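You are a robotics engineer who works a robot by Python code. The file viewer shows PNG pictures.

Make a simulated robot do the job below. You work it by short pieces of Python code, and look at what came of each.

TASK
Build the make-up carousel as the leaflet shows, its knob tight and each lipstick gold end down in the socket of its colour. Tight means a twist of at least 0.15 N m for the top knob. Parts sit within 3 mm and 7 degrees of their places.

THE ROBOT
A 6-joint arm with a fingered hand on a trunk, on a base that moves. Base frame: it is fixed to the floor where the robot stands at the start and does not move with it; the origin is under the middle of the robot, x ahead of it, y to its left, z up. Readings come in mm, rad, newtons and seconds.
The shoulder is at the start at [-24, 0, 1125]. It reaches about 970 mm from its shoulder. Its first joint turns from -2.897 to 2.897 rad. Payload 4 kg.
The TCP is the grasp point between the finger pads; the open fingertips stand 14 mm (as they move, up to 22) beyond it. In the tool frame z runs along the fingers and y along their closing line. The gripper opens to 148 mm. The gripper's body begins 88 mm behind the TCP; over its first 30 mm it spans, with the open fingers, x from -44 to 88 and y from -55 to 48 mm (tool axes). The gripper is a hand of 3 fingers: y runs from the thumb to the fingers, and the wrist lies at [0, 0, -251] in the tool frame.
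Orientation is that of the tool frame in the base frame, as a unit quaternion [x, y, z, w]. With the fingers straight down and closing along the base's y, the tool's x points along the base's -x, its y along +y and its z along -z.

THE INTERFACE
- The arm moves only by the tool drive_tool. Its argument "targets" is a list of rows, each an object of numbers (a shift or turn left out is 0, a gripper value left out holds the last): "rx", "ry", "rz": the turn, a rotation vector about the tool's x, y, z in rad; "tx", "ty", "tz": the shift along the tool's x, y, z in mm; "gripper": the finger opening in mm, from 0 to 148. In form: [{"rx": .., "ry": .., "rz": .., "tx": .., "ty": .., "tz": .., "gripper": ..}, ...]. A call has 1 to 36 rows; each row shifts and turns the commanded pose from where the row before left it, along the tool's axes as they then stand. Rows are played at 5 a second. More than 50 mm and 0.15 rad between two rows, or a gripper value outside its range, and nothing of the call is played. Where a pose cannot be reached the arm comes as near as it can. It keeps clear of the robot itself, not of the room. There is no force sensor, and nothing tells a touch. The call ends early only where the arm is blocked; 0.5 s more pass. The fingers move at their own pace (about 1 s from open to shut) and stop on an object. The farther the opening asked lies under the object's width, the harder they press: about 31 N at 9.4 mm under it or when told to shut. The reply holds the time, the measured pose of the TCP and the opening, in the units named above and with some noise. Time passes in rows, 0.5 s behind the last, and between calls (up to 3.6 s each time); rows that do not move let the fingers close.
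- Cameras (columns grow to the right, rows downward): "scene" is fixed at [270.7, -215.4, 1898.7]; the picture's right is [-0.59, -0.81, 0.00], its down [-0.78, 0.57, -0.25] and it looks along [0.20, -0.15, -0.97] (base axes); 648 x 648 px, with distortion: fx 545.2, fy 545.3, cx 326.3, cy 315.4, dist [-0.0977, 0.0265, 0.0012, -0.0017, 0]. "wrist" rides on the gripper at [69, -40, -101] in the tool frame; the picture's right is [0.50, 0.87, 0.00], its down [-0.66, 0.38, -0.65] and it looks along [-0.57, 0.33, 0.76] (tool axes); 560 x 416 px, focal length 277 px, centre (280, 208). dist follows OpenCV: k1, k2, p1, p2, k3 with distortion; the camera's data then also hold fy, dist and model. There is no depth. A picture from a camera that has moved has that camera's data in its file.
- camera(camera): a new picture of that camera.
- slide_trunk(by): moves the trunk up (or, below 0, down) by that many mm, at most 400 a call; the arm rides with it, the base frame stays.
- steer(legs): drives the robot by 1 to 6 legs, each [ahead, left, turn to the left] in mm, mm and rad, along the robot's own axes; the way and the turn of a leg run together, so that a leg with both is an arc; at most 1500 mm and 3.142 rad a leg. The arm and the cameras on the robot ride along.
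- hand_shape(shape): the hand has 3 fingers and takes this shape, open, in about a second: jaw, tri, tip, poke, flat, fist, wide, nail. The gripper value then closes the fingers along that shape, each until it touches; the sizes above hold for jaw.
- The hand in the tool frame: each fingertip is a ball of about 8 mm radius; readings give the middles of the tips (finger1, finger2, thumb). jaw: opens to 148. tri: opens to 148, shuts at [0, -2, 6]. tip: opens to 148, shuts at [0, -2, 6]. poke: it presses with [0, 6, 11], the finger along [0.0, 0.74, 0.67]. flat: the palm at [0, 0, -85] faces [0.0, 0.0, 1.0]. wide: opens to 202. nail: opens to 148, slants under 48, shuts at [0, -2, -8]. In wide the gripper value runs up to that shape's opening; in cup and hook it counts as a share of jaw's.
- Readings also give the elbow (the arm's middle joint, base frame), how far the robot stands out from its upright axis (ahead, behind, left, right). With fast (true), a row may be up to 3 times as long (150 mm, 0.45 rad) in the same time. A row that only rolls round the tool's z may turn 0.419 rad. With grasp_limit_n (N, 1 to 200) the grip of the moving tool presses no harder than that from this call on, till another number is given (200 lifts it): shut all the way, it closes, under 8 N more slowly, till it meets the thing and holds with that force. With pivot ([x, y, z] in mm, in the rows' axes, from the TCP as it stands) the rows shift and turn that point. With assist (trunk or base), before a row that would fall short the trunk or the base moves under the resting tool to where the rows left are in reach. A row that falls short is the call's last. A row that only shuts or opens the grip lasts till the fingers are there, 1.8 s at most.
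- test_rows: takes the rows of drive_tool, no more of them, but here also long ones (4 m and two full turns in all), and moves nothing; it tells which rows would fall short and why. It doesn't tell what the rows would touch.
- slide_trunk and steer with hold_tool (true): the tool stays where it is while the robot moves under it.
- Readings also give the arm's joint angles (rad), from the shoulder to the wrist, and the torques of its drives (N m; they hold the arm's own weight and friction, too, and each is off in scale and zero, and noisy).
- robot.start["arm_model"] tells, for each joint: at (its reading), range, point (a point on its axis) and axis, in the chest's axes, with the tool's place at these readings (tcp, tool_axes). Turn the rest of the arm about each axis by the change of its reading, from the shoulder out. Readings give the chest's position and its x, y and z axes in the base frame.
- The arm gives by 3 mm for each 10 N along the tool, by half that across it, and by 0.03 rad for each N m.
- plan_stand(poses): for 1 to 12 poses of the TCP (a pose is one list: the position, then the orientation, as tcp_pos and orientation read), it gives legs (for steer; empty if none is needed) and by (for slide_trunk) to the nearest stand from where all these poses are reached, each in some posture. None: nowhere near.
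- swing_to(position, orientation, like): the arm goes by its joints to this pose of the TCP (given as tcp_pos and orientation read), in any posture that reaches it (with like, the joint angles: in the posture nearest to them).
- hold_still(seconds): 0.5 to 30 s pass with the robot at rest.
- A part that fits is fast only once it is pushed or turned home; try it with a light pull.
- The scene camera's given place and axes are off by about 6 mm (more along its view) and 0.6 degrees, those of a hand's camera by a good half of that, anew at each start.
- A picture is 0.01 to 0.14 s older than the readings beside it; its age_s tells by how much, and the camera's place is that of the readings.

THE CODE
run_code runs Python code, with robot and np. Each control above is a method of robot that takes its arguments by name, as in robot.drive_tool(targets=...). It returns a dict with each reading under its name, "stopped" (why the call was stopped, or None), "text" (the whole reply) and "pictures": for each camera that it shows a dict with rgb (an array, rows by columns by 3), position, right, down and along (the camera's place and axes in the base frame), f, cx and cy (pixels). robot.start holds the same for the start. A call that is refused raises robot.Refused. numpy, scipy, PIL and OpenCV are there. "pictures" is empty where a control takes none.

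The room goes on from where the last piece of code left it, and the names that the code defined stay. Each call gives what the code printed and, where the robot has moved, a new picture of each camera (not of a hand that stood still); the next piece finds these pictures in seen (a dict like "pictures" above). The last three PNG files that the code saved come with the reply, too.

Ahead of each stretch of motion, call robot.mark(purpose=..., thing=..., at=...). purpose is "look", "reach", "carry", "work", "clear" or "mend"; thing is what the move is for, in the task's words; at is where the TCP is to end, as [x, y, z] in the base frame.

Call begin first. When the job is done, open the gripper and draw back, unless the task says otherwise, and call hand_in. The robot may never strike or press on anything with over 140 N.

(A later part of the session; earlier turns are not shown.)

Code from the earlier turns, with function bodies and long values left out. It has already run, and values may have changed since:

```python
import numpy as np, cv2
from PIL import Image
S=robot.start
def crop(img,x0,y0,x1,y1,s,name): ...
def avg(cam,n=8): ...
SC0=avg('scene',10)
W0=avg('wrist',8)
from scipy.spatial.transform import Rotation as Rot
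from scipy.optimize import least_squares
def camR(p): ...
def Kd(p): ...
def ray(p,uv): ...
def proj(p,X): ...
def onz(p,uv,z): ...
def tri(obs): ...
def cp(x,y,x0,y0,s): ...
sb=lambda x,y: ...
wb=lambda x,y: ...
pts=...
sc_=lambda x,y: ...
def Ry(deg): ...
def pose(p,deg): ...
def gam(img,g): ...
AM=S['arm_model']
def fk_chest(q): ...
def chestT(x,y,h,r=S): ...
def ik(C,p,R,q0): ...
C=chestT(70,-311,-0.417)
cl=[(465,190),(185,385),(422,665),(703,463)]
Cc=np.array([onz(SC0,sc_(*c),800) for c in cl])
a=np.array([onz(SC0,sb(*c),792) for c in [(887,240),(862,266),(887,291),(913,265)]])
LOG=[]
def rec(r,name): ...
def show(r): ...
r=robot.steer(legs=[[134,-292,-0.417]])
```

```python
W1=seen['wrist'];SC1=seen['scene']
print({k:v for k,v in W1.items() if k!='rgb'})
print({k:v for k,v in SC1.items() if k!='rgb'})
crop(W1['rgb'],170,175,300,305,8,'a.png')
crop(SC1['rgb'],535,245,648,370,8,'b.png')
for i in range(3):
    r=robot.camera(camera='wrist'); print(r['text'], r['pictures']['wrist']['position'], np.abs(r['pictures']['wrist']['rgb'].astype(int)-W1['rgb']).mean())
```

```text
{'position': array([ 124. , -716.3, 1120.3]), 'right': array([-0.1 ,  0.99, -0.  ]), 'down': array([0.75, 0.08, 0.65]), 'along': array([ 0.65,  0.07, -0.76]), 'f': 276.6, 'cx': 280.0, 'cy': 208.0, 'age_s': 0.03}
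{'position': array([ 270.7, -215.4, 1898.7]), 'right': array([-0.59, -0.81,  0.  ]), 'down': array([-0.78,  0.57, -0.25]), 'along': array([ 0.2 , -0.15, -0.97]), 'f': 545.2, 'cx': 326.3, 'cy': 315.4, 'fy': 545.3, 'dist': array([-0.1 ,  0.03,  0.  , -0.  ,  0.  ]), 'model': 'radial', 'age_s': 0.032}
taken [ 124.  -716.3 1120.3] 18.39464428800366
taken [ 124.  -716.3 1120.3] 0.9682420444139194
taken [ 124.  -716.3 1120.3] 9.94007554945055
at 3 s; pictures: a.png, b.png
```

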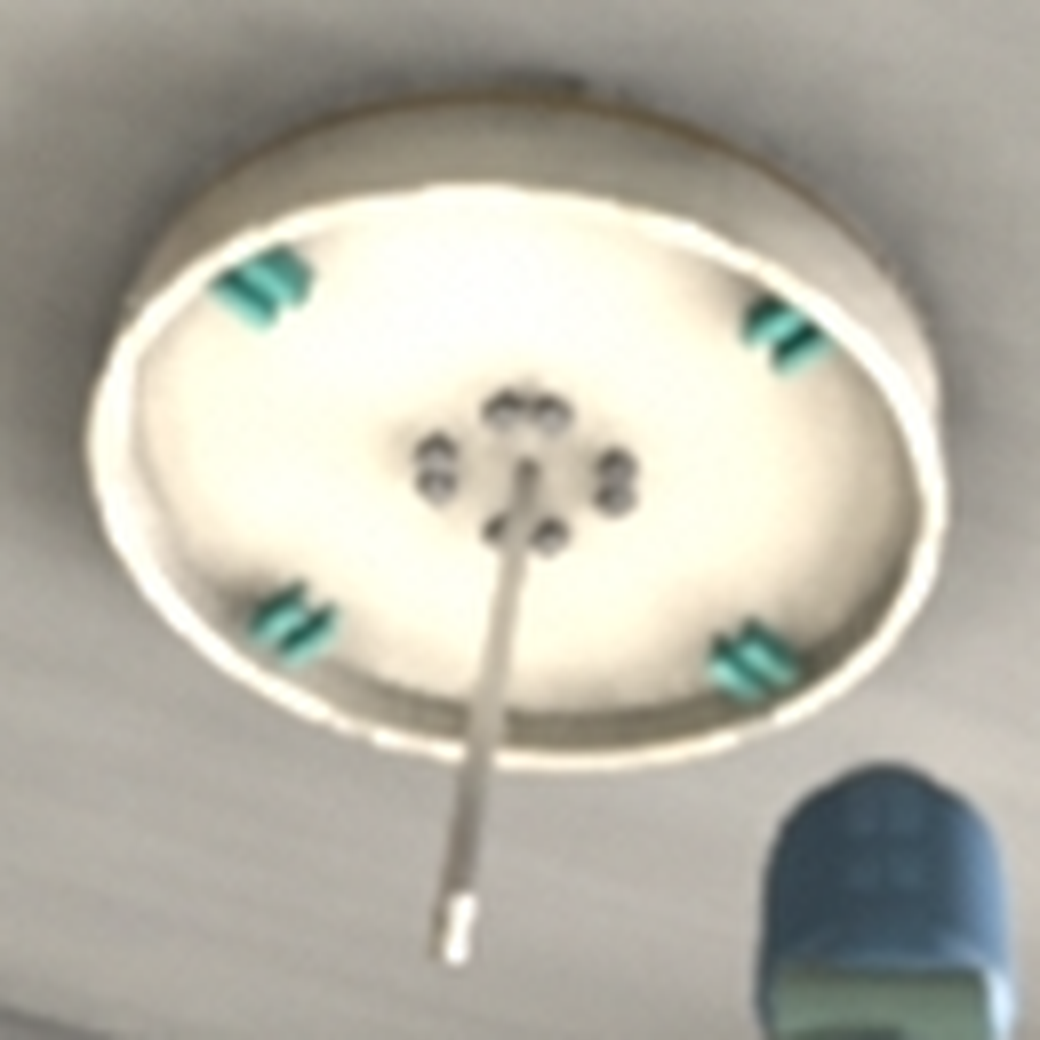

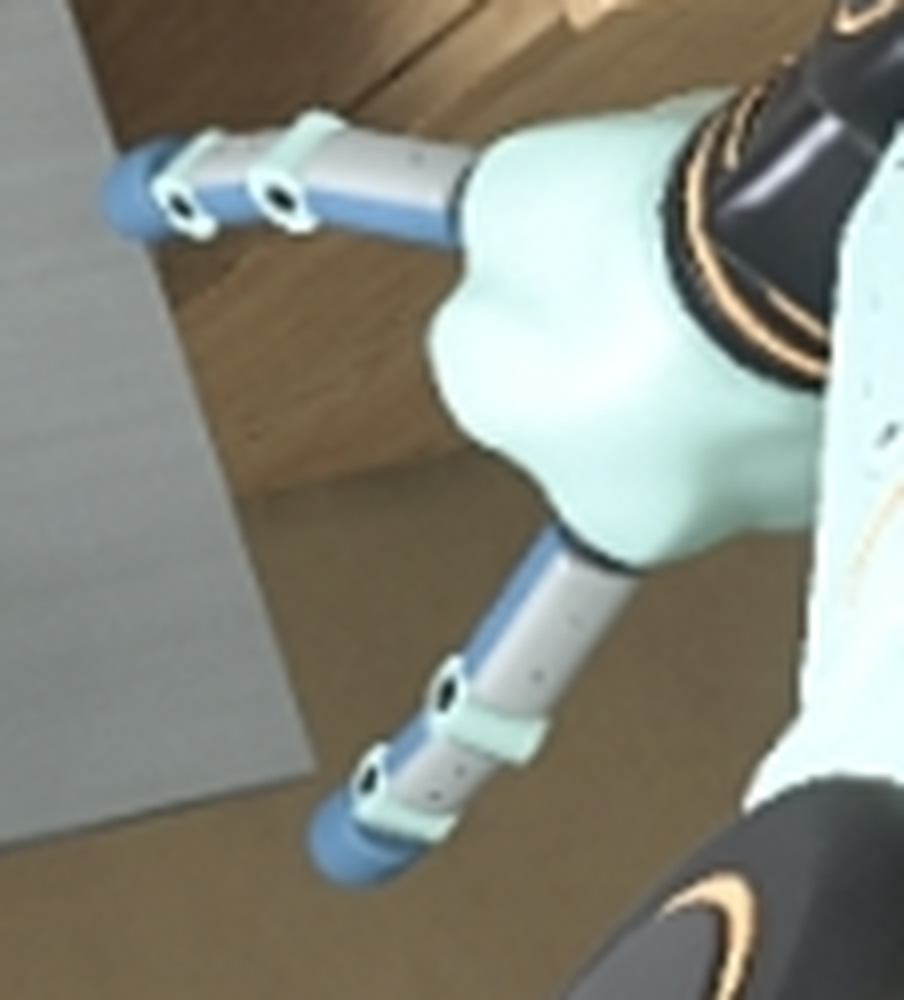

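```python
def cam_in_tool(r,p):
    R=Rot.from_quat(r['orientation']).as_matrix()
    return R.T@(p['position']-np.array(r['tcp_pos'])), camR(p)@R
np.set_printoptions(precision=4)
print(*cam_in_tool(S,S['pictures']['wrist']),sep='\n'); print(*cam_in_tool(LOG[0][1],W1),sep='\n'); print(camR(W1))
np.set_printoptions(precision=2)
class Cmd: pass
CM=Cmd(); CM.p=np.array([202.9,-708.8,1018.9]); CM.R=Ry(-24.22); CM.g=148.
from scipy.spatial.transform import Slerp
def rows_from(poses):
    p,R=CM.p.copy(),CM.R; rows=[]
    for (pp,RR,g) in poses:
        t=R.inv().apply(pp-p); w=(R.inv()*RR).as_rotvec()
        row=dict(tx=float(t[0]),ty=float(t[1]),tz=float(t[2]),rx=float(w[0]),ry=float(w[1]),rz=float(w[2]))
        if g is not None: row['gripper']=float(g)
        rows.append(row); p,R=np.array(pp,float),RR
    return rows
def curve(pts,rad):
    pts=[np.array(p,float) for p in pts]; out=[pts[0]]
    for i in range(1,len(pts)-1):
        a,b,c=pts[i-1],pts[i],pts[i+1]; r_=rad[i-1] if hasattr(rad,'__len__') else rad
        la,lc=np.linalg.norm(b-a),np.linalg.norm(c-b)
        s=b+(a-b)*min(r_/la,.5 if i>1 else .95); e=b+(c-b)*min(r_/lc,.5 if i<len(pts)-2 else .95)
        for t in np.linspace(0,1,15): out.append((1-t)**2*s+2*t*(1-t)*b+t*t*e)
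    out.append(pts[-1]); out=np.array(out)
    L=np.r_[0,np.cumsum(np.linalg.norm(np.diff(out,axis=0),axis=1))]
    return out,L
def plan(wps,R=None,g=None,vmax=46,acc=16,v0=None,v1=None,rad=50,rspan=(0,1),gspan=(0,1),wmax=0.14):
    """wps: way points after the current one; R: final orientation; g: final opening. v in mm per row."""
    out,L=curve([CM.p]+list(wps),rad); D=L[-1]
    R=CM.R if R is None else (Ry(R) if np.isscalar(R) else R)
    w=(CM.R.inv()*R).as_rotvec() 
    return plan2(out,L,w,g,vmax,acc,v0,v1,rspan,gspan,wmax)
def plan2(out,L,w,g,vmax,acc,v0,v1,rspan,gspan,wmax):
    D=max(L[-1],1e-6); ang=np.linalg.norm(w)
    s=np.linspace(0,D,2000); v0=v0 or 4; v1=v1 or 3
    v=np.minimum(vmax,np.minimum(np.sqrt(v0**2+2*acc*s),np.sqrt(v1**2+2*acc*(D-s))))
    def fr(u,sp):
        x=np.clip((u-sp[0])/(sp[1]-sp[0]),0,1); return 0.6*x+0.4*(3*x*x-2*x**3)
    dr=np.gradient(fr(s/D,rspan),s)*ang
    v=np.minimum(v,wmax/np.maximum(dr,1e-9))
    t=np.r_[0,np.cumsum(np.diff(s)/(.5*(v[1:]+v[:-1])))]; n=max(1,int(np.ceil(t[-1])))
    ss=np.interp(np.arange(1,n+1)*t[-1]/n,t,s); poses=[]
    for x in ss:
        p=np.array([np.interp(x,L,out[:,k]) for k in range(3)])
        gg=None
        if g is not None and abs(g-CM.g)>1e-6:
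            gg=CM.g+(g-CM.g)*np.clip((x/D-gspan[0])/(gspan[1]-gspan[0]),0,1)
            if abs(gg-CM.g)<3.5 and abs(gg-g)>1e-6: gg=None
            elif abs(gg-g)<3.5: gg=g
        poses.append((p,CM.R*Rot.from_rotvec(w*fr(x/D,rspan)),gg))
    # keep each change of the opening over 3 mm
    last=CM.g
    for i,(p,R_,gg) in enumerate(poses):
        if gg is not None:
            if abs(gg-last)<3.5 and abs(gg-g)>1e-6: poses[i]=(p,R_,None)
            else: last=gg
    return poses
def go(poses,name,**kw):
    rows=rows_from(poses); assert len(rows)<=36,len(rows)
    r=robot.drive_tool(targets=rows,**kw)
    CM.p,CM.R=np.array(poses[-1][0],float),poses[-1][1]
    for _,_,g in poses:
        if g is not None: CM.g=g
    r['cmd']=(CM.p.copy(),CM.R); rec(r,name)
    e=np.array(r['tcp_pos'])-CM.p; ew=(Rot.from_quat(r['orientation'])*CM.R.inv()).as_rotvec()
    print(name,'rows',len(rows),'stopped',r['stopped'],'t',r['time_s'],'cmd',CM.p,'err',e,'rot err mrad',ew*1000,'gap',r['finger_gap'])
    print('   tips',r['fingertips'],'j',r['joint angles'],'tq',r['joint torques'])
    if r['stopped']: print(r['text'])
    return r
def test(poses): print(len(poses),robot.test_rows(targets=rows_from(poses))['text'])
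ps=plan([[400,-400,1010],[440,-290,975]],R=-34.6,g=90,rad=120)
test(ps)
for p in ps: print(p[0],p[2])
```

```text
[  69.2803  -40.0615 -102.7   ]
[[ 0.4975  0.8676 -0.0013]
 [-0.658   0.3763 -0.6523]
 [-0.5654  0.3254  0.758 ]]
[  68.8235  -39.4275 -101.552 ]
[[ 0.4997  0.8661 -0.0015]
 [-0.6555  0.3771 -0.6543]
 [-0.5662  0.328   0.7563]]
[[-0.1001  0.9949 -0.0004]
 [ 0.7528  0.076   0.6538]
 [ 0.6506  0.0652 -0.7567]]
14 every row is in reach
fingertips at the last pose, as now bent (base frame): [[405.0, -216.0, 970.0], [522.0, -297.0, 970.0], [394.0, -358.0, 970.0]]
[ 208.63 -699.83 1018.64] None
[ 221.8  -679.18 1018.05] 143.8080621434217
[ 242.31 -647.05 1017.12] 139.26041480470465
[ 265.33 -610.98 1016.08] 134.1557110295132
[ 288.36 -574.91 1015.04] 129.0510072543218
[ 311.38 -538.85 1014.  ] 123.94630347913042
[ 334.4  -502.78 1012.96] 118.84159970393905
[ 356.77 -466.35 1010.99] 113.73689592874749
[ 377.74 -429.25 1007.06] 108.6321921535561
[ 397.08 -391.56 1001.  ] 103.52748837836509
[ 414.76 -353.45  992.9 ] 98.42278460317408
[ 428.69 -319.95  984.09] 93.9699893796406
[ 436.79 -298.75  977.75] 90
[ 440. -290.  975.] 90
at 3 s; pictures: scene, wrist
```

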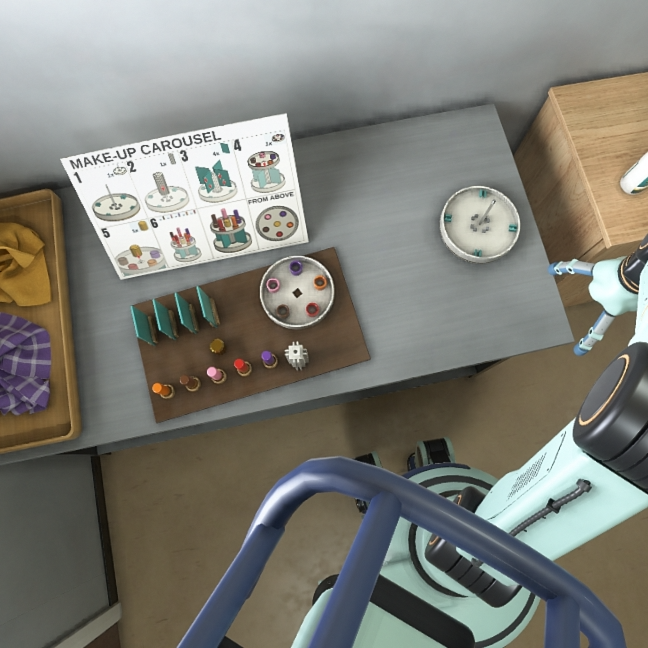

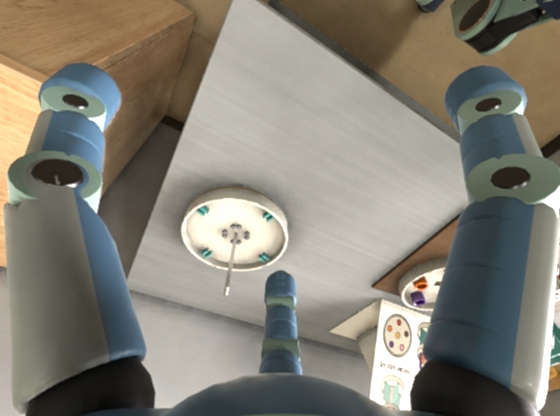

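```python
c0=onz(W0,wb(650,497),897); print(c0, onz(SC0,sb(877,558),897))
tgt=[c0[0],c0[1],945]
robot.mark(purpose='reach',thing='column',at=[float(c0[0]),float(c0[1]),880])
ps=plan([[c0[0]-10,c0[1]-25,1000],tgt],R=-34.6,g=80,rad=60)
r=go(ps,'precol'); W2=r['pictures']['wrist']
```

```text
[ 449.13 -266.48  897.  ] [ 456.51 -278.67  897.  ]
precol rows 14 stopped None t 6.5 cmd [ 449.13 -266.48  945.  ] err [ 2.37 -0.52  2.4 ] rot err mrad [-4.41 -0.72  0.86] gap 78.9
   tips [[41.5, 24.5, 5.2], [-41.0, 23.9, 6.2], [0.2, -48.3, 5.6]] j [-0.52, 0.267, 0.0, 2.149, -0.122, 0.616, -0.775] tq [0.24, -15.15, -0.72, -6.06, 0.2, -0.01, 0.01]
Traceback (most recent call last):
  File "code11", line 6, in <module>
    r=go(ps,'precol'); W2=r['pictures']['wrist']
                          ~~~~~~~~~~~~~^^^^^^^^^
KeyError: 'wrist'
at 6 s; pictures: scene, wrist
```

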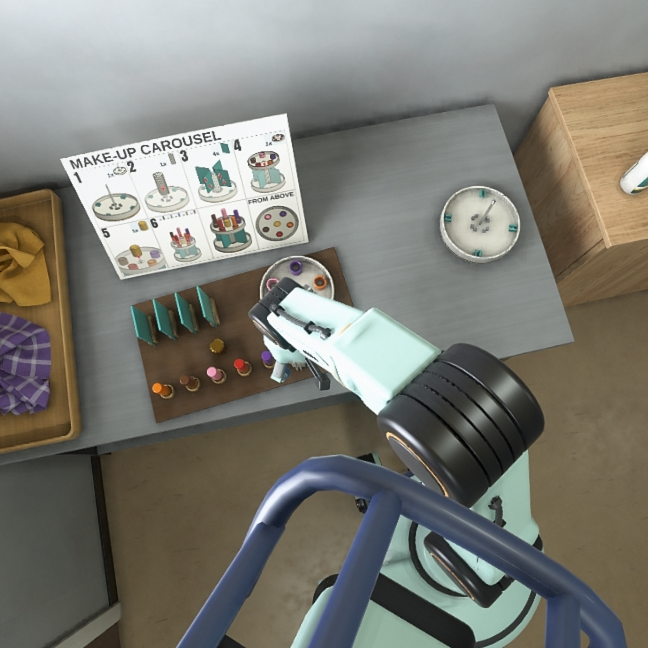

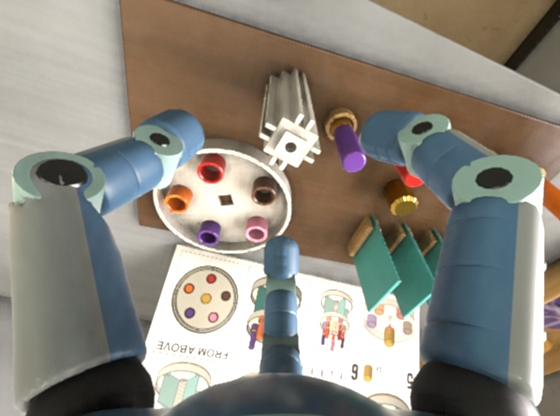

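```python
def snap(cam='wrist',n=6):
    ps=[robot.camera(camera=cam)['pictures'][cam] for _ in range(n)]
    p=dict(ps[-1]); p['rgb']=np.clip(np.mean([q['rgb'].astype(float) for q in ps],0)+0.5,0,255).astype(np.uint8)
    b=[q['rgb'].mean() for q in ps]; p['dark']=ps[int(np.argmin(b))]['rgb']
    return p
W2=snap(n=8); W2['r']=LOG[-1][1]
print(W2['position'],seen['wrist']['position'],cam_in_tool(LOG[-1][1],W2))
crop(W2['dark'],245,60,375,180,9,'a.png')
crop(W2['dark'],145,130,305,260,8,'b.png')
crop(W2['rgb'],335,165,455,320,7,'c.png')
```

```text
[ 372.  -261.5 1048.4] [ 372.  -261.5 1048.4] (array([  68.28,  -40.88, -101.08]), array([[ 0.5 ,  0.87, -0.  ],
       [-0.66,  0.38, -0.65],
       [-0.56,  0.33,  0.76]]))
at 6 s; pictures: a.png, b.png, c.png
```

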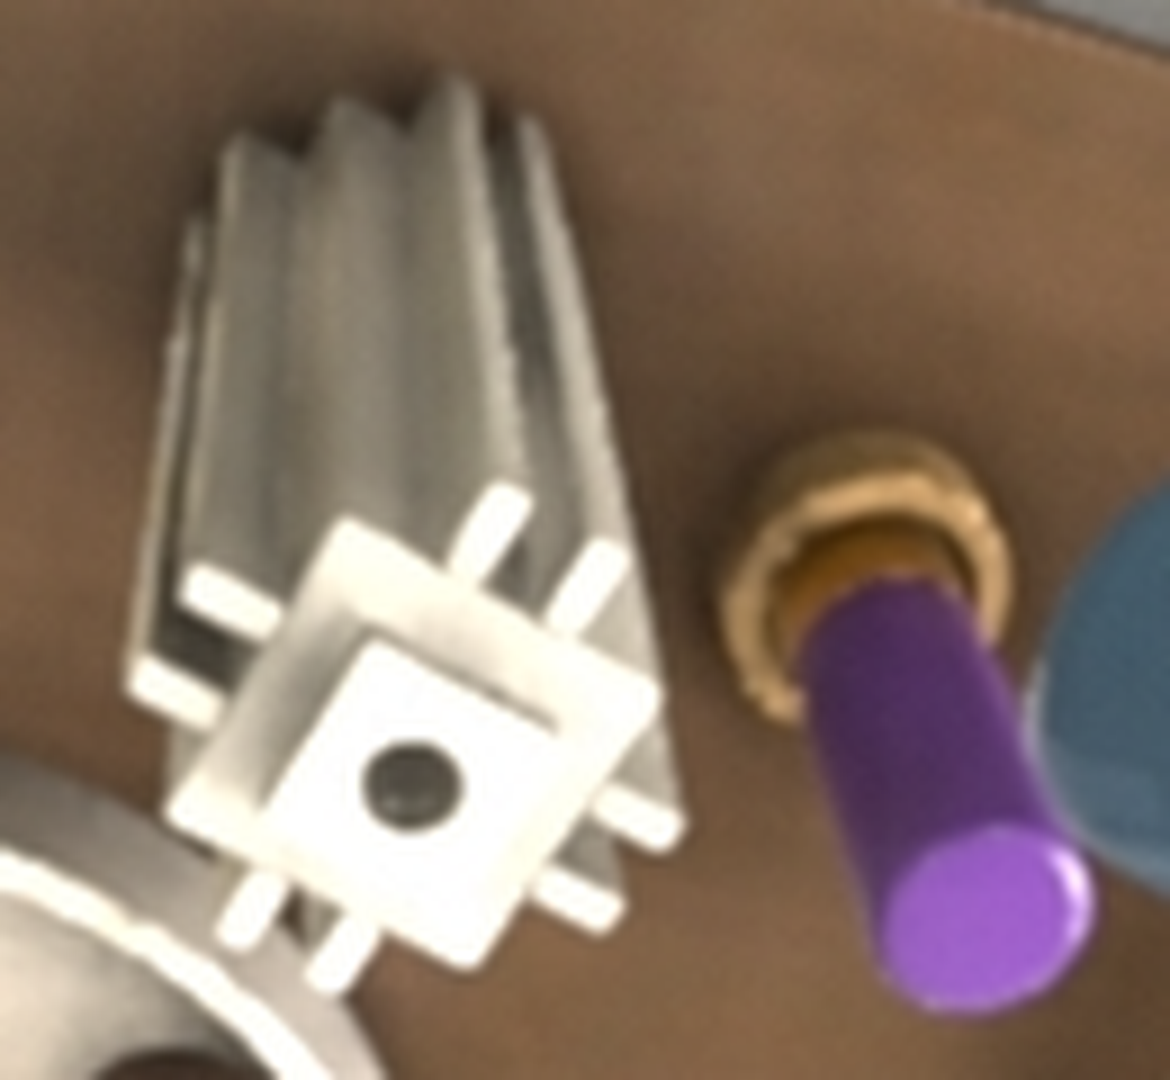

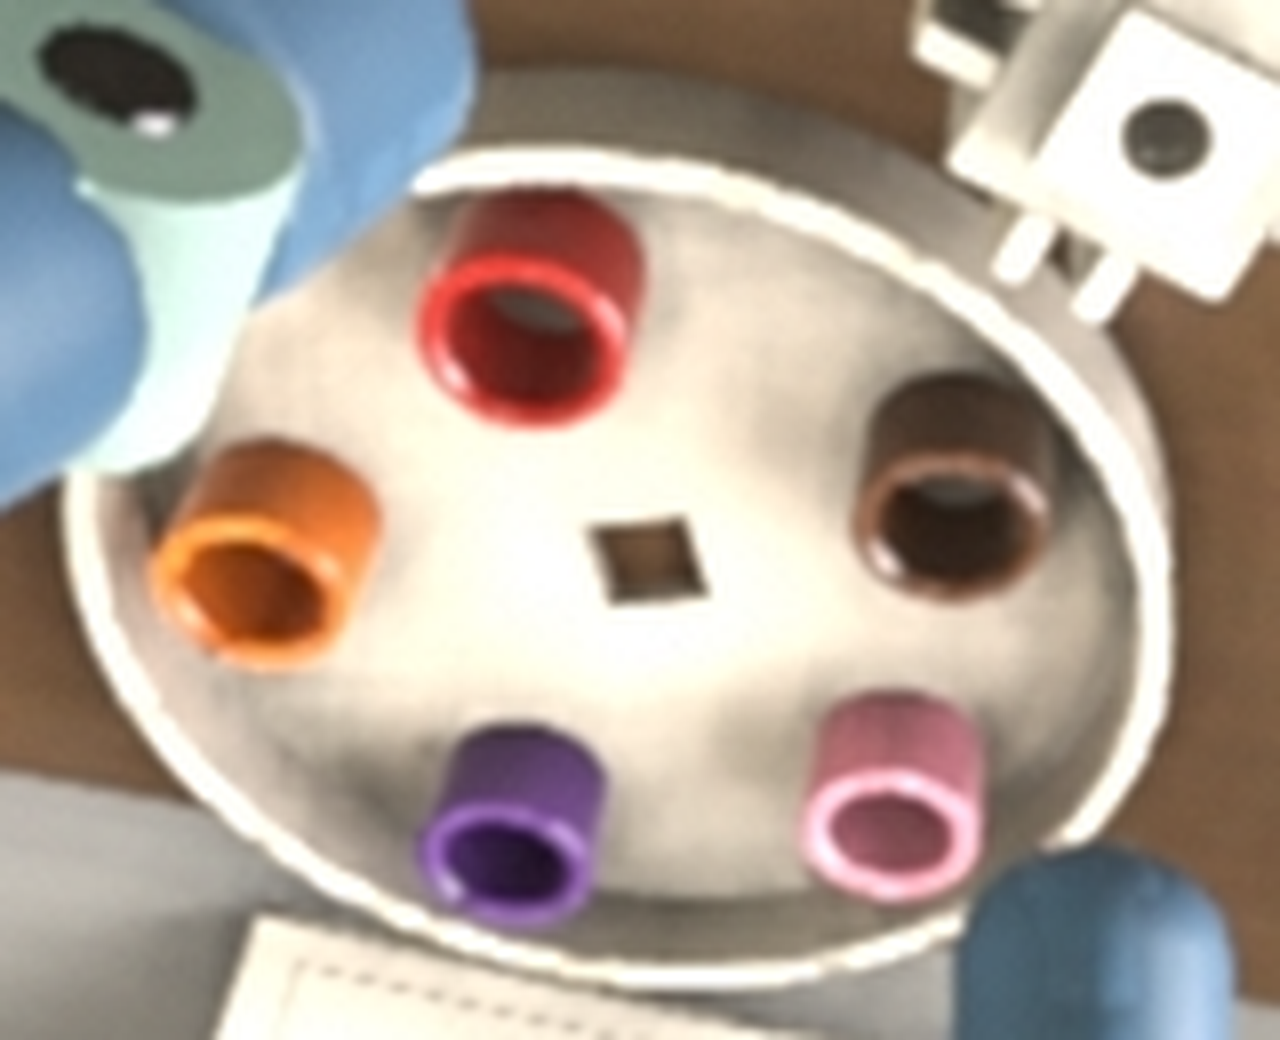

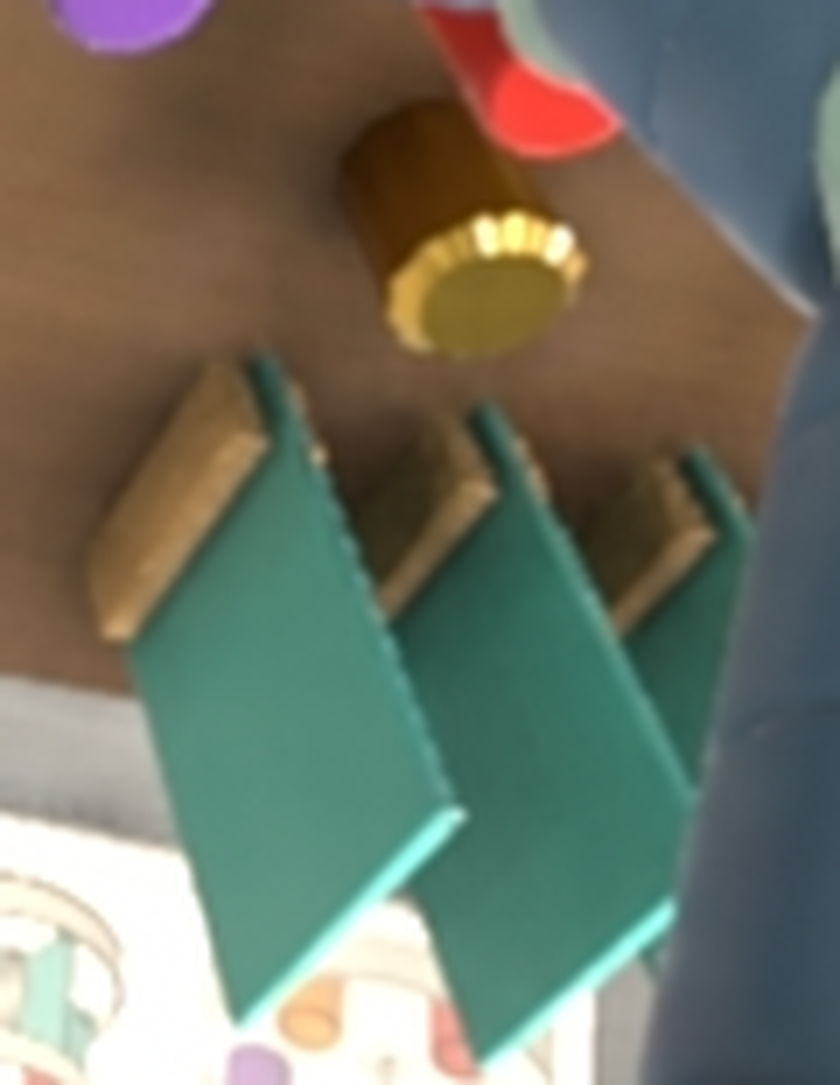

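```python
import scipy.sparse as sp_
al=np.array([-0.566,0.3268,0.7568]);al/=np.linalg.norm(al);ri=np.array([.5,np.sqrt(3)/2,0]);al-=ri*(ri@al);al/=np.linalg.norm(al)
MR=np.array([ri,np.cross(al,ri),al]); MP=np.array([69.1,-40.0,-101.4])   # given mount (rows: cam axes in the tool)
def rv(w): return cv2.Rodrigues(np.array(w,float))[0]
def toolpose(p,r):
    Rc=camR(p).T@MR; U,_,Vt=np.linalg.svd(Rc); Rc=U@Vt
    Rt=Rot.from_quat(r['orientation']); R=Rot.concatenate([Rt,Rot.from_matrix(Rc)]).mean().as_matrix()
    return .5*(np.array(r['tcp_pos'])+p['position']-R@MP),R
PAR={};SIG={};PRI={};VIEW={};OBS={}
def par(n,v,s=None,reset=False):
    if n in PAR and not reset: return
    PAR[n]=np.atleast_1d(np.array(v,float)).copy();PRI[n]=PAR[n].copy();SIG[n]=np.ones(len(PAR[n]))*(1e3 if s is None else np.array(s,float))
par('mt',[0,0,0],2.5);par('mr',[0,0,0],5);par('st',[0,0,0],[5,5,9]);par('sr',[0,0,0],9)
def addview(n,p,r=None,s=(.4,1.3)):
    v=dict(p=p,n=n)
    if r is not None:
        v['tp'],v['tR']=toolpose(p,r); par('vt_'+n,[0,0,0],s[0],True);par('vr_'+n,[0,0,0],s[1],True)
    VIEW[n]=v
def tool(n,P=None):
    P=PAR if P is None else P; v=VIEW[n]; return v['tp']+P['vt_'+n],rv(P['vr_'+n]*1e-3)@v['tR']
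def cam(n,P=None):
    P=PAR if P is None else P; v=VIEW[n]
    if 'tp' in v:
        t,R=tool(n,P); return t+R@(MP+P['mt']), (MR@rv(P['mr']*1e-3).T)@R.T
    return v['p']['position']+P['st'],camR(v['p'])@rv(P['sr']*1e-3).T
def cview(n):
    q=dict(VIEW[n]['p']);c,R=cam(n);q['position']=c;q['right'],q['down'],q['along']=R;return q
def pj(n,X,P=None):
    c,R=cam(n,P);p=VIEW[n]['p'];Y=(np.atleast_2d(X)-c)@R.T;x,y=Y[:,0]/Y[:,2],Y[:,1]/Y[:,2]
    if 'dist' in p:
        k1,k2,p1,p2,k3=p['dist'];r2=x*x+y*y;f=1+k1*r2+k2*r2*r2
        x,y=x*f+2*p1*x*y+p2*(r2+2*x*x),y*f+p1*(r2+2*y*y)+2*p2*x*y
    return np.c_[p['f']*x+p['cx']-.5,p.get('fy',p['f'])*y+p['cy']-.5]
class Track(dict):
    def __init__(s,d): super().__init__(d); s.used=set()
    def __getitem__(s,k): s.used.add(k); return super().__getitem__(k)
def obs(name,view,fn,uv,sig=.5):
    uv=np.atleast_2d(np.array(uv,float)); OBS[name]=lambda P:((pj(view,fn(P),P)-uv)/sig).ravel(); OBS[name].sig=sig
def solve(it=8,free=None,verbose=True,hub=2.):
    global COV,IDX
    deps={}
    for k,f in OBS.items():
        T=Track(PAR);f(T);deps[k]=[u for u in T.used if free is None or u in free]
    names=[n for n in PAR if any(n in d for d in deps.values())];IDX={};i=0
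    for n in names: IDX[n]=slice(i,i+len(PAR[n]));i+=len(PAR[n])
    for _ in range(it):
        H=np.zeros((i,i));g=np.zeros(i)
        for n in names:
            s=IDX[n];H[s,s]+=np.diag(1/SIG[n]**2);g[s]+=(PAR[n]-PRI[n])/SIG[n]**2
        for k,f in OBS.items():
            if not deps[k]: continue
            r0=f(PAR);cols=[];J=[]
            for n in deps[k]:
                for j in range(len(PAR[n])):
                    o=PAR[n][j];PAR[n][j]=o+1e-3;J.append((f(PAR)-r0)/1e-3);PAR[n][j]=o;cols.append(IDX[n].start+j)
            J=np.array(J).T;w=np.minimum(1,hub/np.maximum(np.abs(r0),1e-9))
            H[np.ix_(cols,cols)]+=J.T@(J*w[:,None]);g[cols]+=J.T@(w*r0)
        d=-np.linalg.solve(H,g)
        for n in names: PAR[n]+=d[IDX[n]]
        if np.abs(d).max()<2e-3: break
    COV=np.linalg.inv(H)
    if verbose: print({k:round(float(np.sqrt(np.mean(f(PAR)**2))),1) for k,f in OBS.items() if deps[k]})
def rep(*ns):
    for n in ns or [n for n in IDX if not n.startswith(('vt_','vr_'))]:
        print(n,PAR[n],'+-',np.sqrt(np.diag(COV)[IDX[n]]) if n in IDX else '')
def place(X,xy,deg,z=0):
    X=np.atleast_2d(np.array(X,float));c,s=np.cos(np.radians(deg)),np.sin(np.radians(deg))
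    return np.c_[xy[0]+c*X[:,0]-s*X[:,1],xy[1]+s*X[:,0]+c*X[:,1],z+X[:,2]]
def pol(r,deg,z): 
    deg=np.radians(np.atleast_1d(deg));return np.c_[r*np.cos(deg),r*np.sin(deg),z+0*deg]
addview('W0',W0,S);addview('W1',W1,LOG[0][1]);addview('W2',W2,LOG[1][1]);addview('S',SC0)
def cs(l,x0,y0,s): return [cp(x,y,x0,y0,s) for x,y in l]
par('zm',790);par('col',[450,-268,-34.6]);par('cH',100);par('chp',5);par('ca',12);par('cb',19.5);par('cw',3.5)
colw=lambda P,X:place(X,P['col'],P['col'][2],P['zm'][0])
# column frame: x = world heading -34.6 = tool -x, y = tool +y
def ribs(P,z):
    b,w=P['cb'][0],P['cw'][0]; return np.array([[-b,-w,z],[-b,w,z],[-w,b,z],[w,b,z],[b,w,z],[b,-w,z],[w,-b,z],[-w,-b,z]])
def corners(a,z): return np.array([[-a,-a,z],[-a,a,z],[a,a,z],[a,-a,z]])
A=(245,60,9)
obs('W2 ribs','W2',lambda P:colw(P,ribs(P,P['cH'][0])),cs([(514,490),(612,543),(674,836),(611,917),(320,987),(230,942),(135,678),(191,583)],*A))
obs('W2 cor','W2',lambda P:colw(P,corners(P['ca'][0],P['cH'][0])[[0,1,3]]),cs([(345,520),(660,690),(168,812)],*A))
obs('W2 cbot','W2',lambda P:colw(P,np.r_[ribs(P,0)[[0,1,7,6]],corners(P['ca'][0],0)[:1]]),cs([(456,76),(530,116),(238,133),(192,215),(340,96)],*A),.8)
ctop=lambda P:colw(P,[0,0,P['cH'][0]+P['chp'][0]])
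obs('W2 hole','W2',ctop,cp(411,786,*A),.3);obs('W0 hole','W0',ctop,wb(650,497),.3);obs('S hole','S',ctop,sb(877,558),.3)
LIP=['purple','red','pink','brown','orange'];par('zl',868)
for k in LIP:
    par('l_'+k,tri([(SC0,sb(*pts[k][0])),(W0,wb(*pts[k][1]))])[0][:2]); f=lambda P,k=k:np.r_[P['l_'+k],P['zl']]
    obs('S l'+k,'S',f,sb(*pts[k][0]),.3);obs('W0 l'+k,'W0',f,wb(*pts[k][1]),.4)
obs('W2 lpurple','W2',lambda P:np.r_[P['l_purple'],P['zl']],cp(986,918,*A),.4)
par('tray',[574,-354,10]);par('tRs',51);par('tzs',22);par('tsa',-42);par('th',7.8);par('tzf',3,1)
SOCK={'purple':0,'pink':72,'brown':144,'red':216,'orange':288}
sockl=lambda P:pol(P['tRs'][0],P['tsa'][0]+np.array(list(SOCK.values())),P['tzs'][0])
trayw=lambda P,X:place(X,P['tray'],P['tray'][2],P['zm'][0])
Bb=(145,130,8)
obs('W2 sock','W2',lambda P:trayw(P,sockl(P)),cs([(505,862),(892,838),(953,525),(523,342),(250,590)],*Bb),.4)
obs('W0 sock','W0',lambda P:trayw(P,sockl(P)),[wb(*pts[k][1]) for k in ('s_pu','s_pk','s_br','s_red','s_or')],.4)
obs('S sock','S',lambda P:trayw(P,sockl(P)),[sb(*pts[k][0]) for k in ('s_pu','s_pk','s_br','s_red','s_or')],.4)
obs('W2 thole','W2',lambda P:trayw(P,corners(P['th'][0],P['tzf'][0])),cs([(586,524),(685,516),(710,596),(608,605)],*Bb))
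obs('S thole','S',lambda P:trayw(P,corners(P['th'][0],P['tzf'][0])),[sb(*c) for c in [(913,265),(887,291),(862,266),(887,240)]])
par('base',[468,-778,-45.3]);par('bzf',796);par('bRc',72);par('bzc',8,3);par('rod',118)
basew=lambda P,X:place(X,P['base'],P['base'][2],P['bzf'][0])
clipl=lambda P:pol(P['bRc'][0],[0,90,180,270],P['bzc'][0])
Cc_=(170,175,8)
obs('W1 clips','W1',lambda P:basew(P,clipl(P)),cs([(287,636),(752,672),(795,340),(250,300)],*Cc_),.6)
obs('S clips','S',lambda P:basew(P,clipl(P)),[sc_(*c) for c in cl],.4)
rodw=lambda P:basew(P,[[0,0,0],[0,0,P['rod'][0]]])
obs('W1 rod','W1',rodw,cs([(527,466),(456,955)],*Cc_),.5);obs('S rod','S',rodw,[sc_(438,436),sc_(551,248)],.5)
par('knob',[569,-157,825]);D_=(335,165,7)
obs('W2 knob','W2',lambda P:P['knob'],cp(493,305,*D_));obs('S knob','S',lambda P:P['knob'],sb(484,526))
for k,o in {'m1':[('S',sb(182,915)),('W0',wb(1232,643))],'m2':[('S',sb(1250,597)),('W0',(193,98))],'m3':[('S',sb(1070,36)),('W1',(373,287))]}.items():
    par(k,onz(SC0,o[0][1],790)[:2])
    for v,uv in o: obs(v+k,v,lambda P,k=k:np.r_[P[k],P['zm']],uv,.8)
solve();rep()
```

```text
{'W2 ribs': 0.5, 'W2 cor': 0.5, 'W2 cbot': 0.5, 'W2 hole': 0.2, 'W0 hole': 0.6, 'S hole': 0.4, 'S lpurple': 0.1, 'W0 lpurple': 0.2, 'S lred': 0.1, 'W0 lred': 0.1, 'S lpink': 0.1, 'W0 lpink': 0.1, 'S lbrown': 0.3, 'W0 lbrown': 0.4, 'S lorange': 0.3, 'W0 lorange': 0.5, 'W2 lpurple': 0.0, 'W2 sock': 0.7, 'W0 sock': 1.0, 'S sock': 0.6, 'W2 thole': 0.6, 'S thole': 0.8, 'W1 clips': 0.7, 'S clips': 0.4, 'W1 rod': 0.9, 'S rod': 0.5, 'W2 knob': 0.1, 'S knob': 0.2, 'Sm1': 0.5, 'W0m1': 0.8, 'Sm2': 0.4, 'W0m2': 0.3, 'Sm3': 0.3, 'W1m3': 0.4}
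mt [-1.53 -1.15  0.22] +- [1.38 1.51 2.42]
mr [-1.2  -3.84 -1.36] +- [2.   2.61 3.08]
st [-3.24  5.25  2.76] +- [3.6  3.51 4.13]
sr [11.44 -4.97 -4.2 ] +- [3.42 3.41 3.22]
zm [788.43] +- [3.05]
col [ 457.84 -263.45  -33.77] +- [1.4  1.49 0.34]
cH [99.71] +- [1.18]
chp [4.37] +- [0.4]
ca [12.69] +- [0.15]
cb [19.84] +- [0.17]
cw [3.96] +- [0.11]
zl [861.82] +- [2.86]
l_purple [ 491.1 -214.7] +- [1.63 1.57]
l_red [ 509.88 -163.7 ] +- [1.8  1.76]
l_pink [ 528.44 -111.97] +- [1.95 1.91]
l_brown [546.6  -60.56] +- [2.11 2.07]
l_orange [565.38  -8.64] +- [2.29 2.25]
tray [ 576.87 -344.8     3.74] +- [1.59 1.48 1.5 ]
tRs [52.28] +- [0.27]
tzs [23.35] +- [0.94]
tsa [-37.2] +- [1.5]
th [7.73] +- [0.2]
tzf [4.08] +- [0.86]
base [ 465.28 -757.02  -45.51] +- [1.84 1.57 0.33]
bzf [800.06] +- [3.15]
bRc [71.65] +- [0.39]
bzc [8.91] +- [1.08]
rod [113.89] +- [1.3]
knob [ 575.27 -146.37  826.73] +- [2.28 1.93 3.27]
m1 [525.51  44.35] +- [2.6  2.73]
m2 [ 371.94 -382.68] +- [1.52 1.58]
m3 [ 614.74 -469.87] +- [2.34 2.15]
at 6 s; pictures: none, as the robot has not moved
```

```python
def overlay(view,box,s,name,curves=(),points=(),img=None,g=1.0):
    x0,y0,x1,y1=box; im=VIEW[view]['p']['rgb'] if img is None else img
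    if g!=1: im=gam(im,g)
    im=np.array(Image.fromarray(im[y0:y1,x0:x1]).resize((int((x1-x0)*s),int((y1-y0)*s)),Image.LANCZOS))
    T=lambda X:((pj(view,X)-[x0,y0]+.5)*s-.5)
    cols=[(255,0,0),(0,255,0),(0,0,255),(255,0,255),(0,200,255),(255,255,0)]
    for i,c in enumerate(curves):
        cv2.polylines(im,[(T(c)*16).astype(np.int32)],False,cols[i%6],1,cv2.LINE_AA,4)
    for i,c in enumerate(points):
        for u in T(c): cv2.drawMarker(im,(int(round(u[0])),int(round(u[1]))),cols[i%6],cv2.MARKER_CROSS,9,1)
    if name: Image.fromarray(im).save(name)
    return im
def t2w(view,X,P=None):
    t,R=tool(view,P);return np.atleast_2d(np.array(X,float))@R.T+t
def w2t(view,X,P=None):
    t,R=tool(view,P);return (np.atleast_2d(np.array(X,float))-t)@R
def ball(view,c,r,P=None,ang=np.linspace(0,360,49)):
    C=cam(view,P)[0];d=c-C;L=np.linalg.norm(d);d/=L;a=np.cross(d,cam(view,P)[1][1]);a/=-np.linalg.norm(a);b=np.cross(d,a)
    t=np.radians(ang);return c-d*r*r/L+r*np.sqrt(1-r*r/L/L)*(np.outer(np.cos(t),a)+np.outer(np.sin(t),b))
tips=t2w('W2',LOG[1][1]['fingertips'])
overlay('W2',(110,90,470,300),3.7,'a.png',[ball('W2',t,8) for t in tips]+[ball('W2',t,10) for t in tips],[tips])
tips=t2w('W1',LOG[0][1]['fingertips'])
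overlay('W1',(0,40,560,330),2.5,'b.png',[ball('W1',t,8) for t in tips]+[ball('W1',t,10) for t in tips],[tips])
c=corners(PAR['th'][0],PAR['tzf'][0]);overlay('W2',(205,180,245,220),20,'c.png',[trayw(PAR,np.r_[c,c[:1]])])
print(w2t('W2',ctop(PAR)),tool('W2')[0])
```

```text
[[-2.73  7.23 54.36]] [ 451.53 -267.65  946.89]
at 6 s; pictures: a.png, b.png, c.png
```

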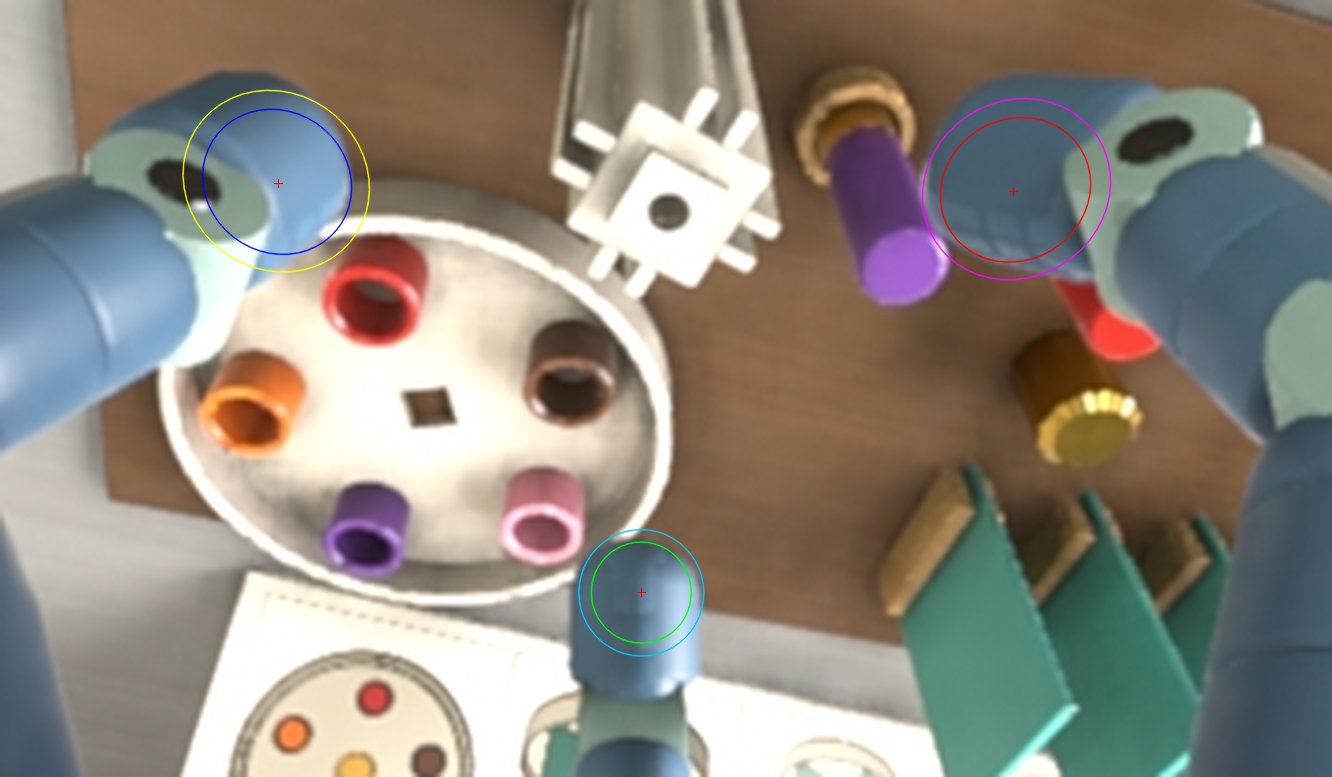

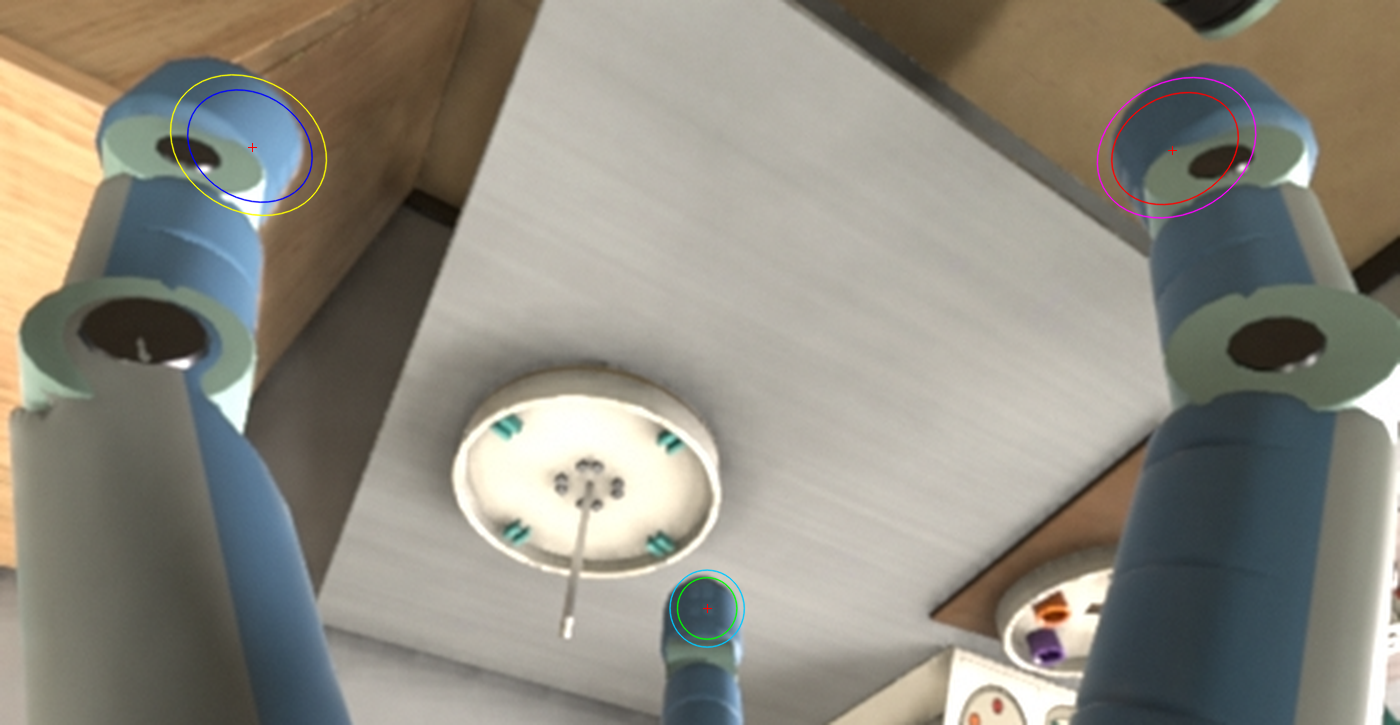

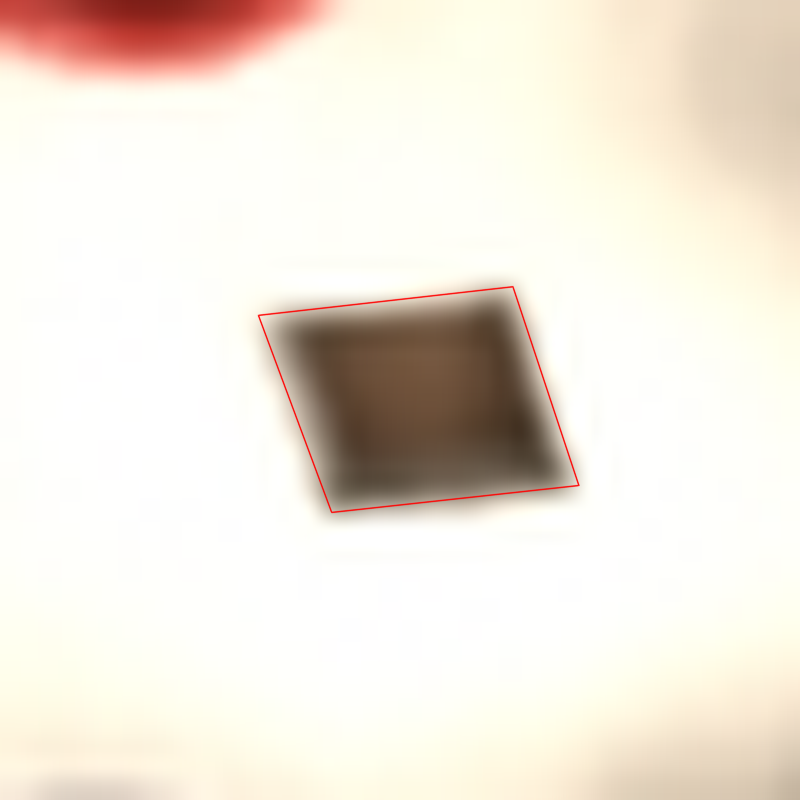

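```python
def tiles(img,boxes,s,name,g=1):
    ims=[np.array(Image.fromarray(gam(img,g)[y0:y1,x0:x1]).resize((int((x1-x0)*s),int((y1-y0)*s)),Image.LANCZOS)) for x0,y0,x1,y1 in boxes]
    H=max(i.shape[0] for i in ims); Image.fromarray(np.hstack([np.pad(i,((0,H-i.shape[0]),(0,0),(0,0))) for i in ims])).save(name)
tiles(W0['rgb'],[(30,55,130,125),(435,55,535,125)],7,'a.png')
tiles(W1['rgb'],[(250,260,315,385)],8,'b.png',0.8)
tiles(W0['rgb'],[(5,145,105,215),(460,145,560,215)],7,'c.png')
```

```text
at 6 s; pictures: a.png, b.png, c.png
```

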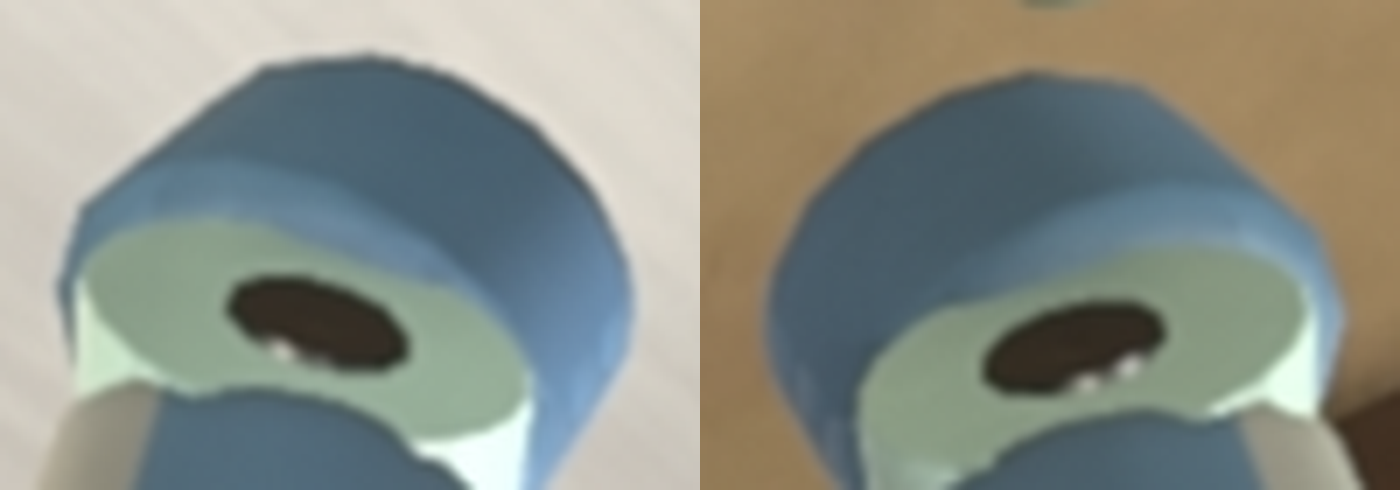

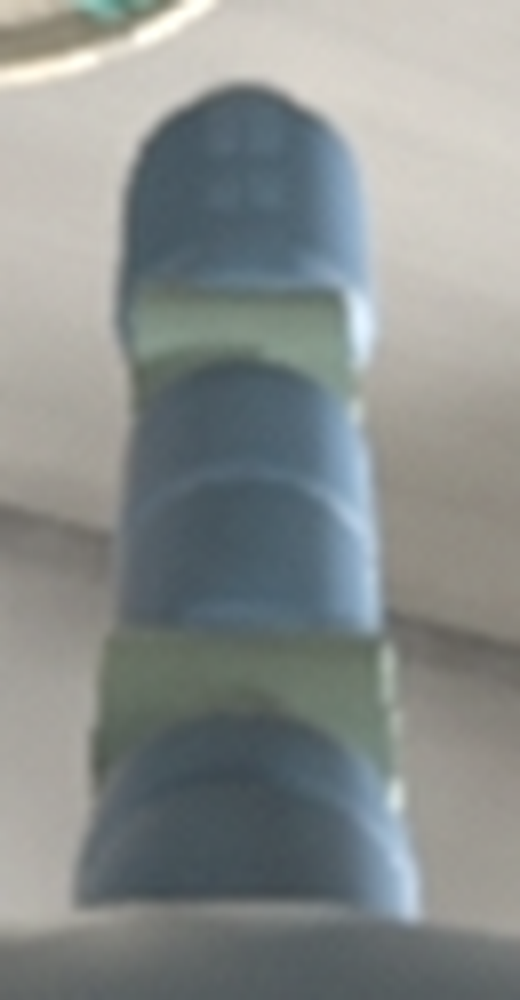

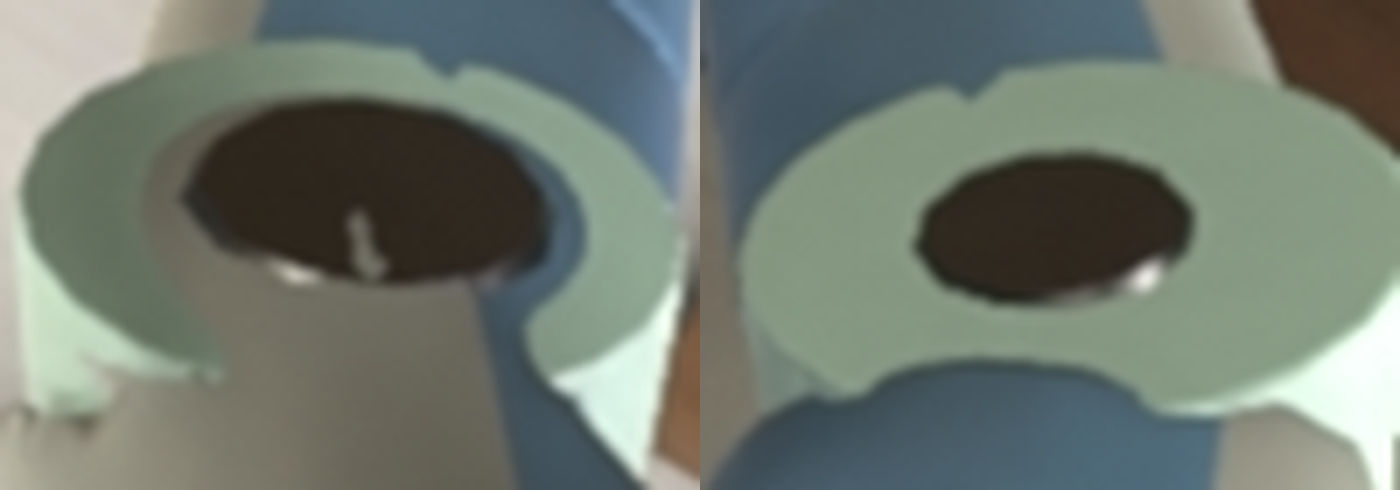

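```python
def fing(v,k):
    a=np.radians({'f1':30,'f2':150,'th':-90}[k]); er=np.array([np.cos(a),np.sin(a),0]); et=np.array([-np.sin(a),np.cos(a),0])
    return v[0]*er+v[1]*et*(1 if k=='th' else -1)+np.array([0,0,v[2]])
for n,l,r_,v in [('fa',cp(318,324,30,55,7),cp(375,347,435,55,7),[85,10,-12]),('fb',cp(268,68,30,55,7),cp(437,88,435,55,7),[88,7,5]),('fc',cp(447,78,5,145,7),cp(268,101,460,145,7),[75,12,-35])]:
    par(n,v,[20,1.5,20]); obs(n,'W0',lambda P,n=n:t2w('W0',[fing(P[n],'th'),fing(P[n],'f1')],P),[l,r_],.4)
for n,uv,v in [('fd',(245,85),[80,0,13]),('fe',(243,320),[76,0,-10]),('ff',(245,660),[66,0,-38])]:
    par(n,v,[3,.15,10]); obs(n,'W1',lambda P,n=n:t2w('W1',fing(P[n],'f2'),P),cp(*uv,250,260,8),.4)
solve();rep('mt','mr','st','sr','zm','col','cH','chp','base','bzf','rod','tray','fa','fb','fc','fd')
print(w2t('W2',ctop(PAR)),tool('W2')[0],Rot.from_matrix(tool('W2')[1]).as_quat())
```

```text
{'W2 ribs': 0.5, 'W2 cor': 0.5, 'W2 cbot': 0.5, 'W2 hole': 0.2, 'W0 hole': 0.5, 'S hole': 0.3, 'S lpurple': 0.1, 'W0 lpurple': 0.3, 'S lred': 0.1, 'W0 lred': 0.1, 'S lpink': 0.1, 'W0 lpink': 0.2, 'S lbrown': 0.2, 'W0 lbrown': 0.3, 'S lorange': 0.2, 'W0 lorange': 0.4, 'W2 lpurple': 0.2, 'W2 sock': 0.6, 'W0 sock': 1.0, 'S sock': 0.6, 'W2 thole': 0.6, 'S thole': 0.8, 'W1 clips': 0.8, 'S clips': 0.4, 'W1 rod': 1.0, 'S rod': 0.6, 'W2 knob': 0.1, 'S knob': 0.1, 'Sm1': 0.5, 'W0m1': 0.9, 'Sm2': 0.4, 'W0m2': 0.3, 'Sm3': 0.5, 'W1m3': 0.6, 'fa': 1.4, 'fb': 0.6, 'fc': 0.7, 'fd': 0.4, 'fe': 0.0, 'ff': 0.2}
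mt [-0.18 -0.95  0.2 ] +- [0.98 0.64 2.2 ]
mr [-0.8  -5.71 -6.07] +- [1.6  2.19 0.83]
st [-4.23  4.65  2.64] +- [3.54 3.35 3.74]
sr [12.53 -4.68 -0.54] +- [3.23 3.39 2.33]
zm [789.35] +- [2.78]
col [ 456.71 -262.26  -33.48] +- [1.16 0.39 0.29]
cH [99.21] +- [1.14]
chp [4.34] +- [0.4]
base [ 465.83 -755.3   -45.28] +- [1.76 0.79 0.3 ]
bzf [799.96] +- [2.94]
rod [114.03] +- [1.29]
tray [ 575.78 -342.96    3.99] +- [1.36 0.52 1.49]
fa [ 80.23   8.87 -13.83] +- [1.52 1.45 3.27]
fb [93.41  7.45  7.27] +- [1.83 1.46 3.67]
fc [ 68.    12.5  -42.03] +- [1.27 1.46 2.82]
fd [79.73  0.04 15.44] +- [2.93 0.13 3.09]
[[-1.32  7.6  53.95]] [ 451.36 -267.58  946.87] [ 0.3   0.95 -0.    0.  ]
at 6 s; pictures: none, as the robot has not moved
```

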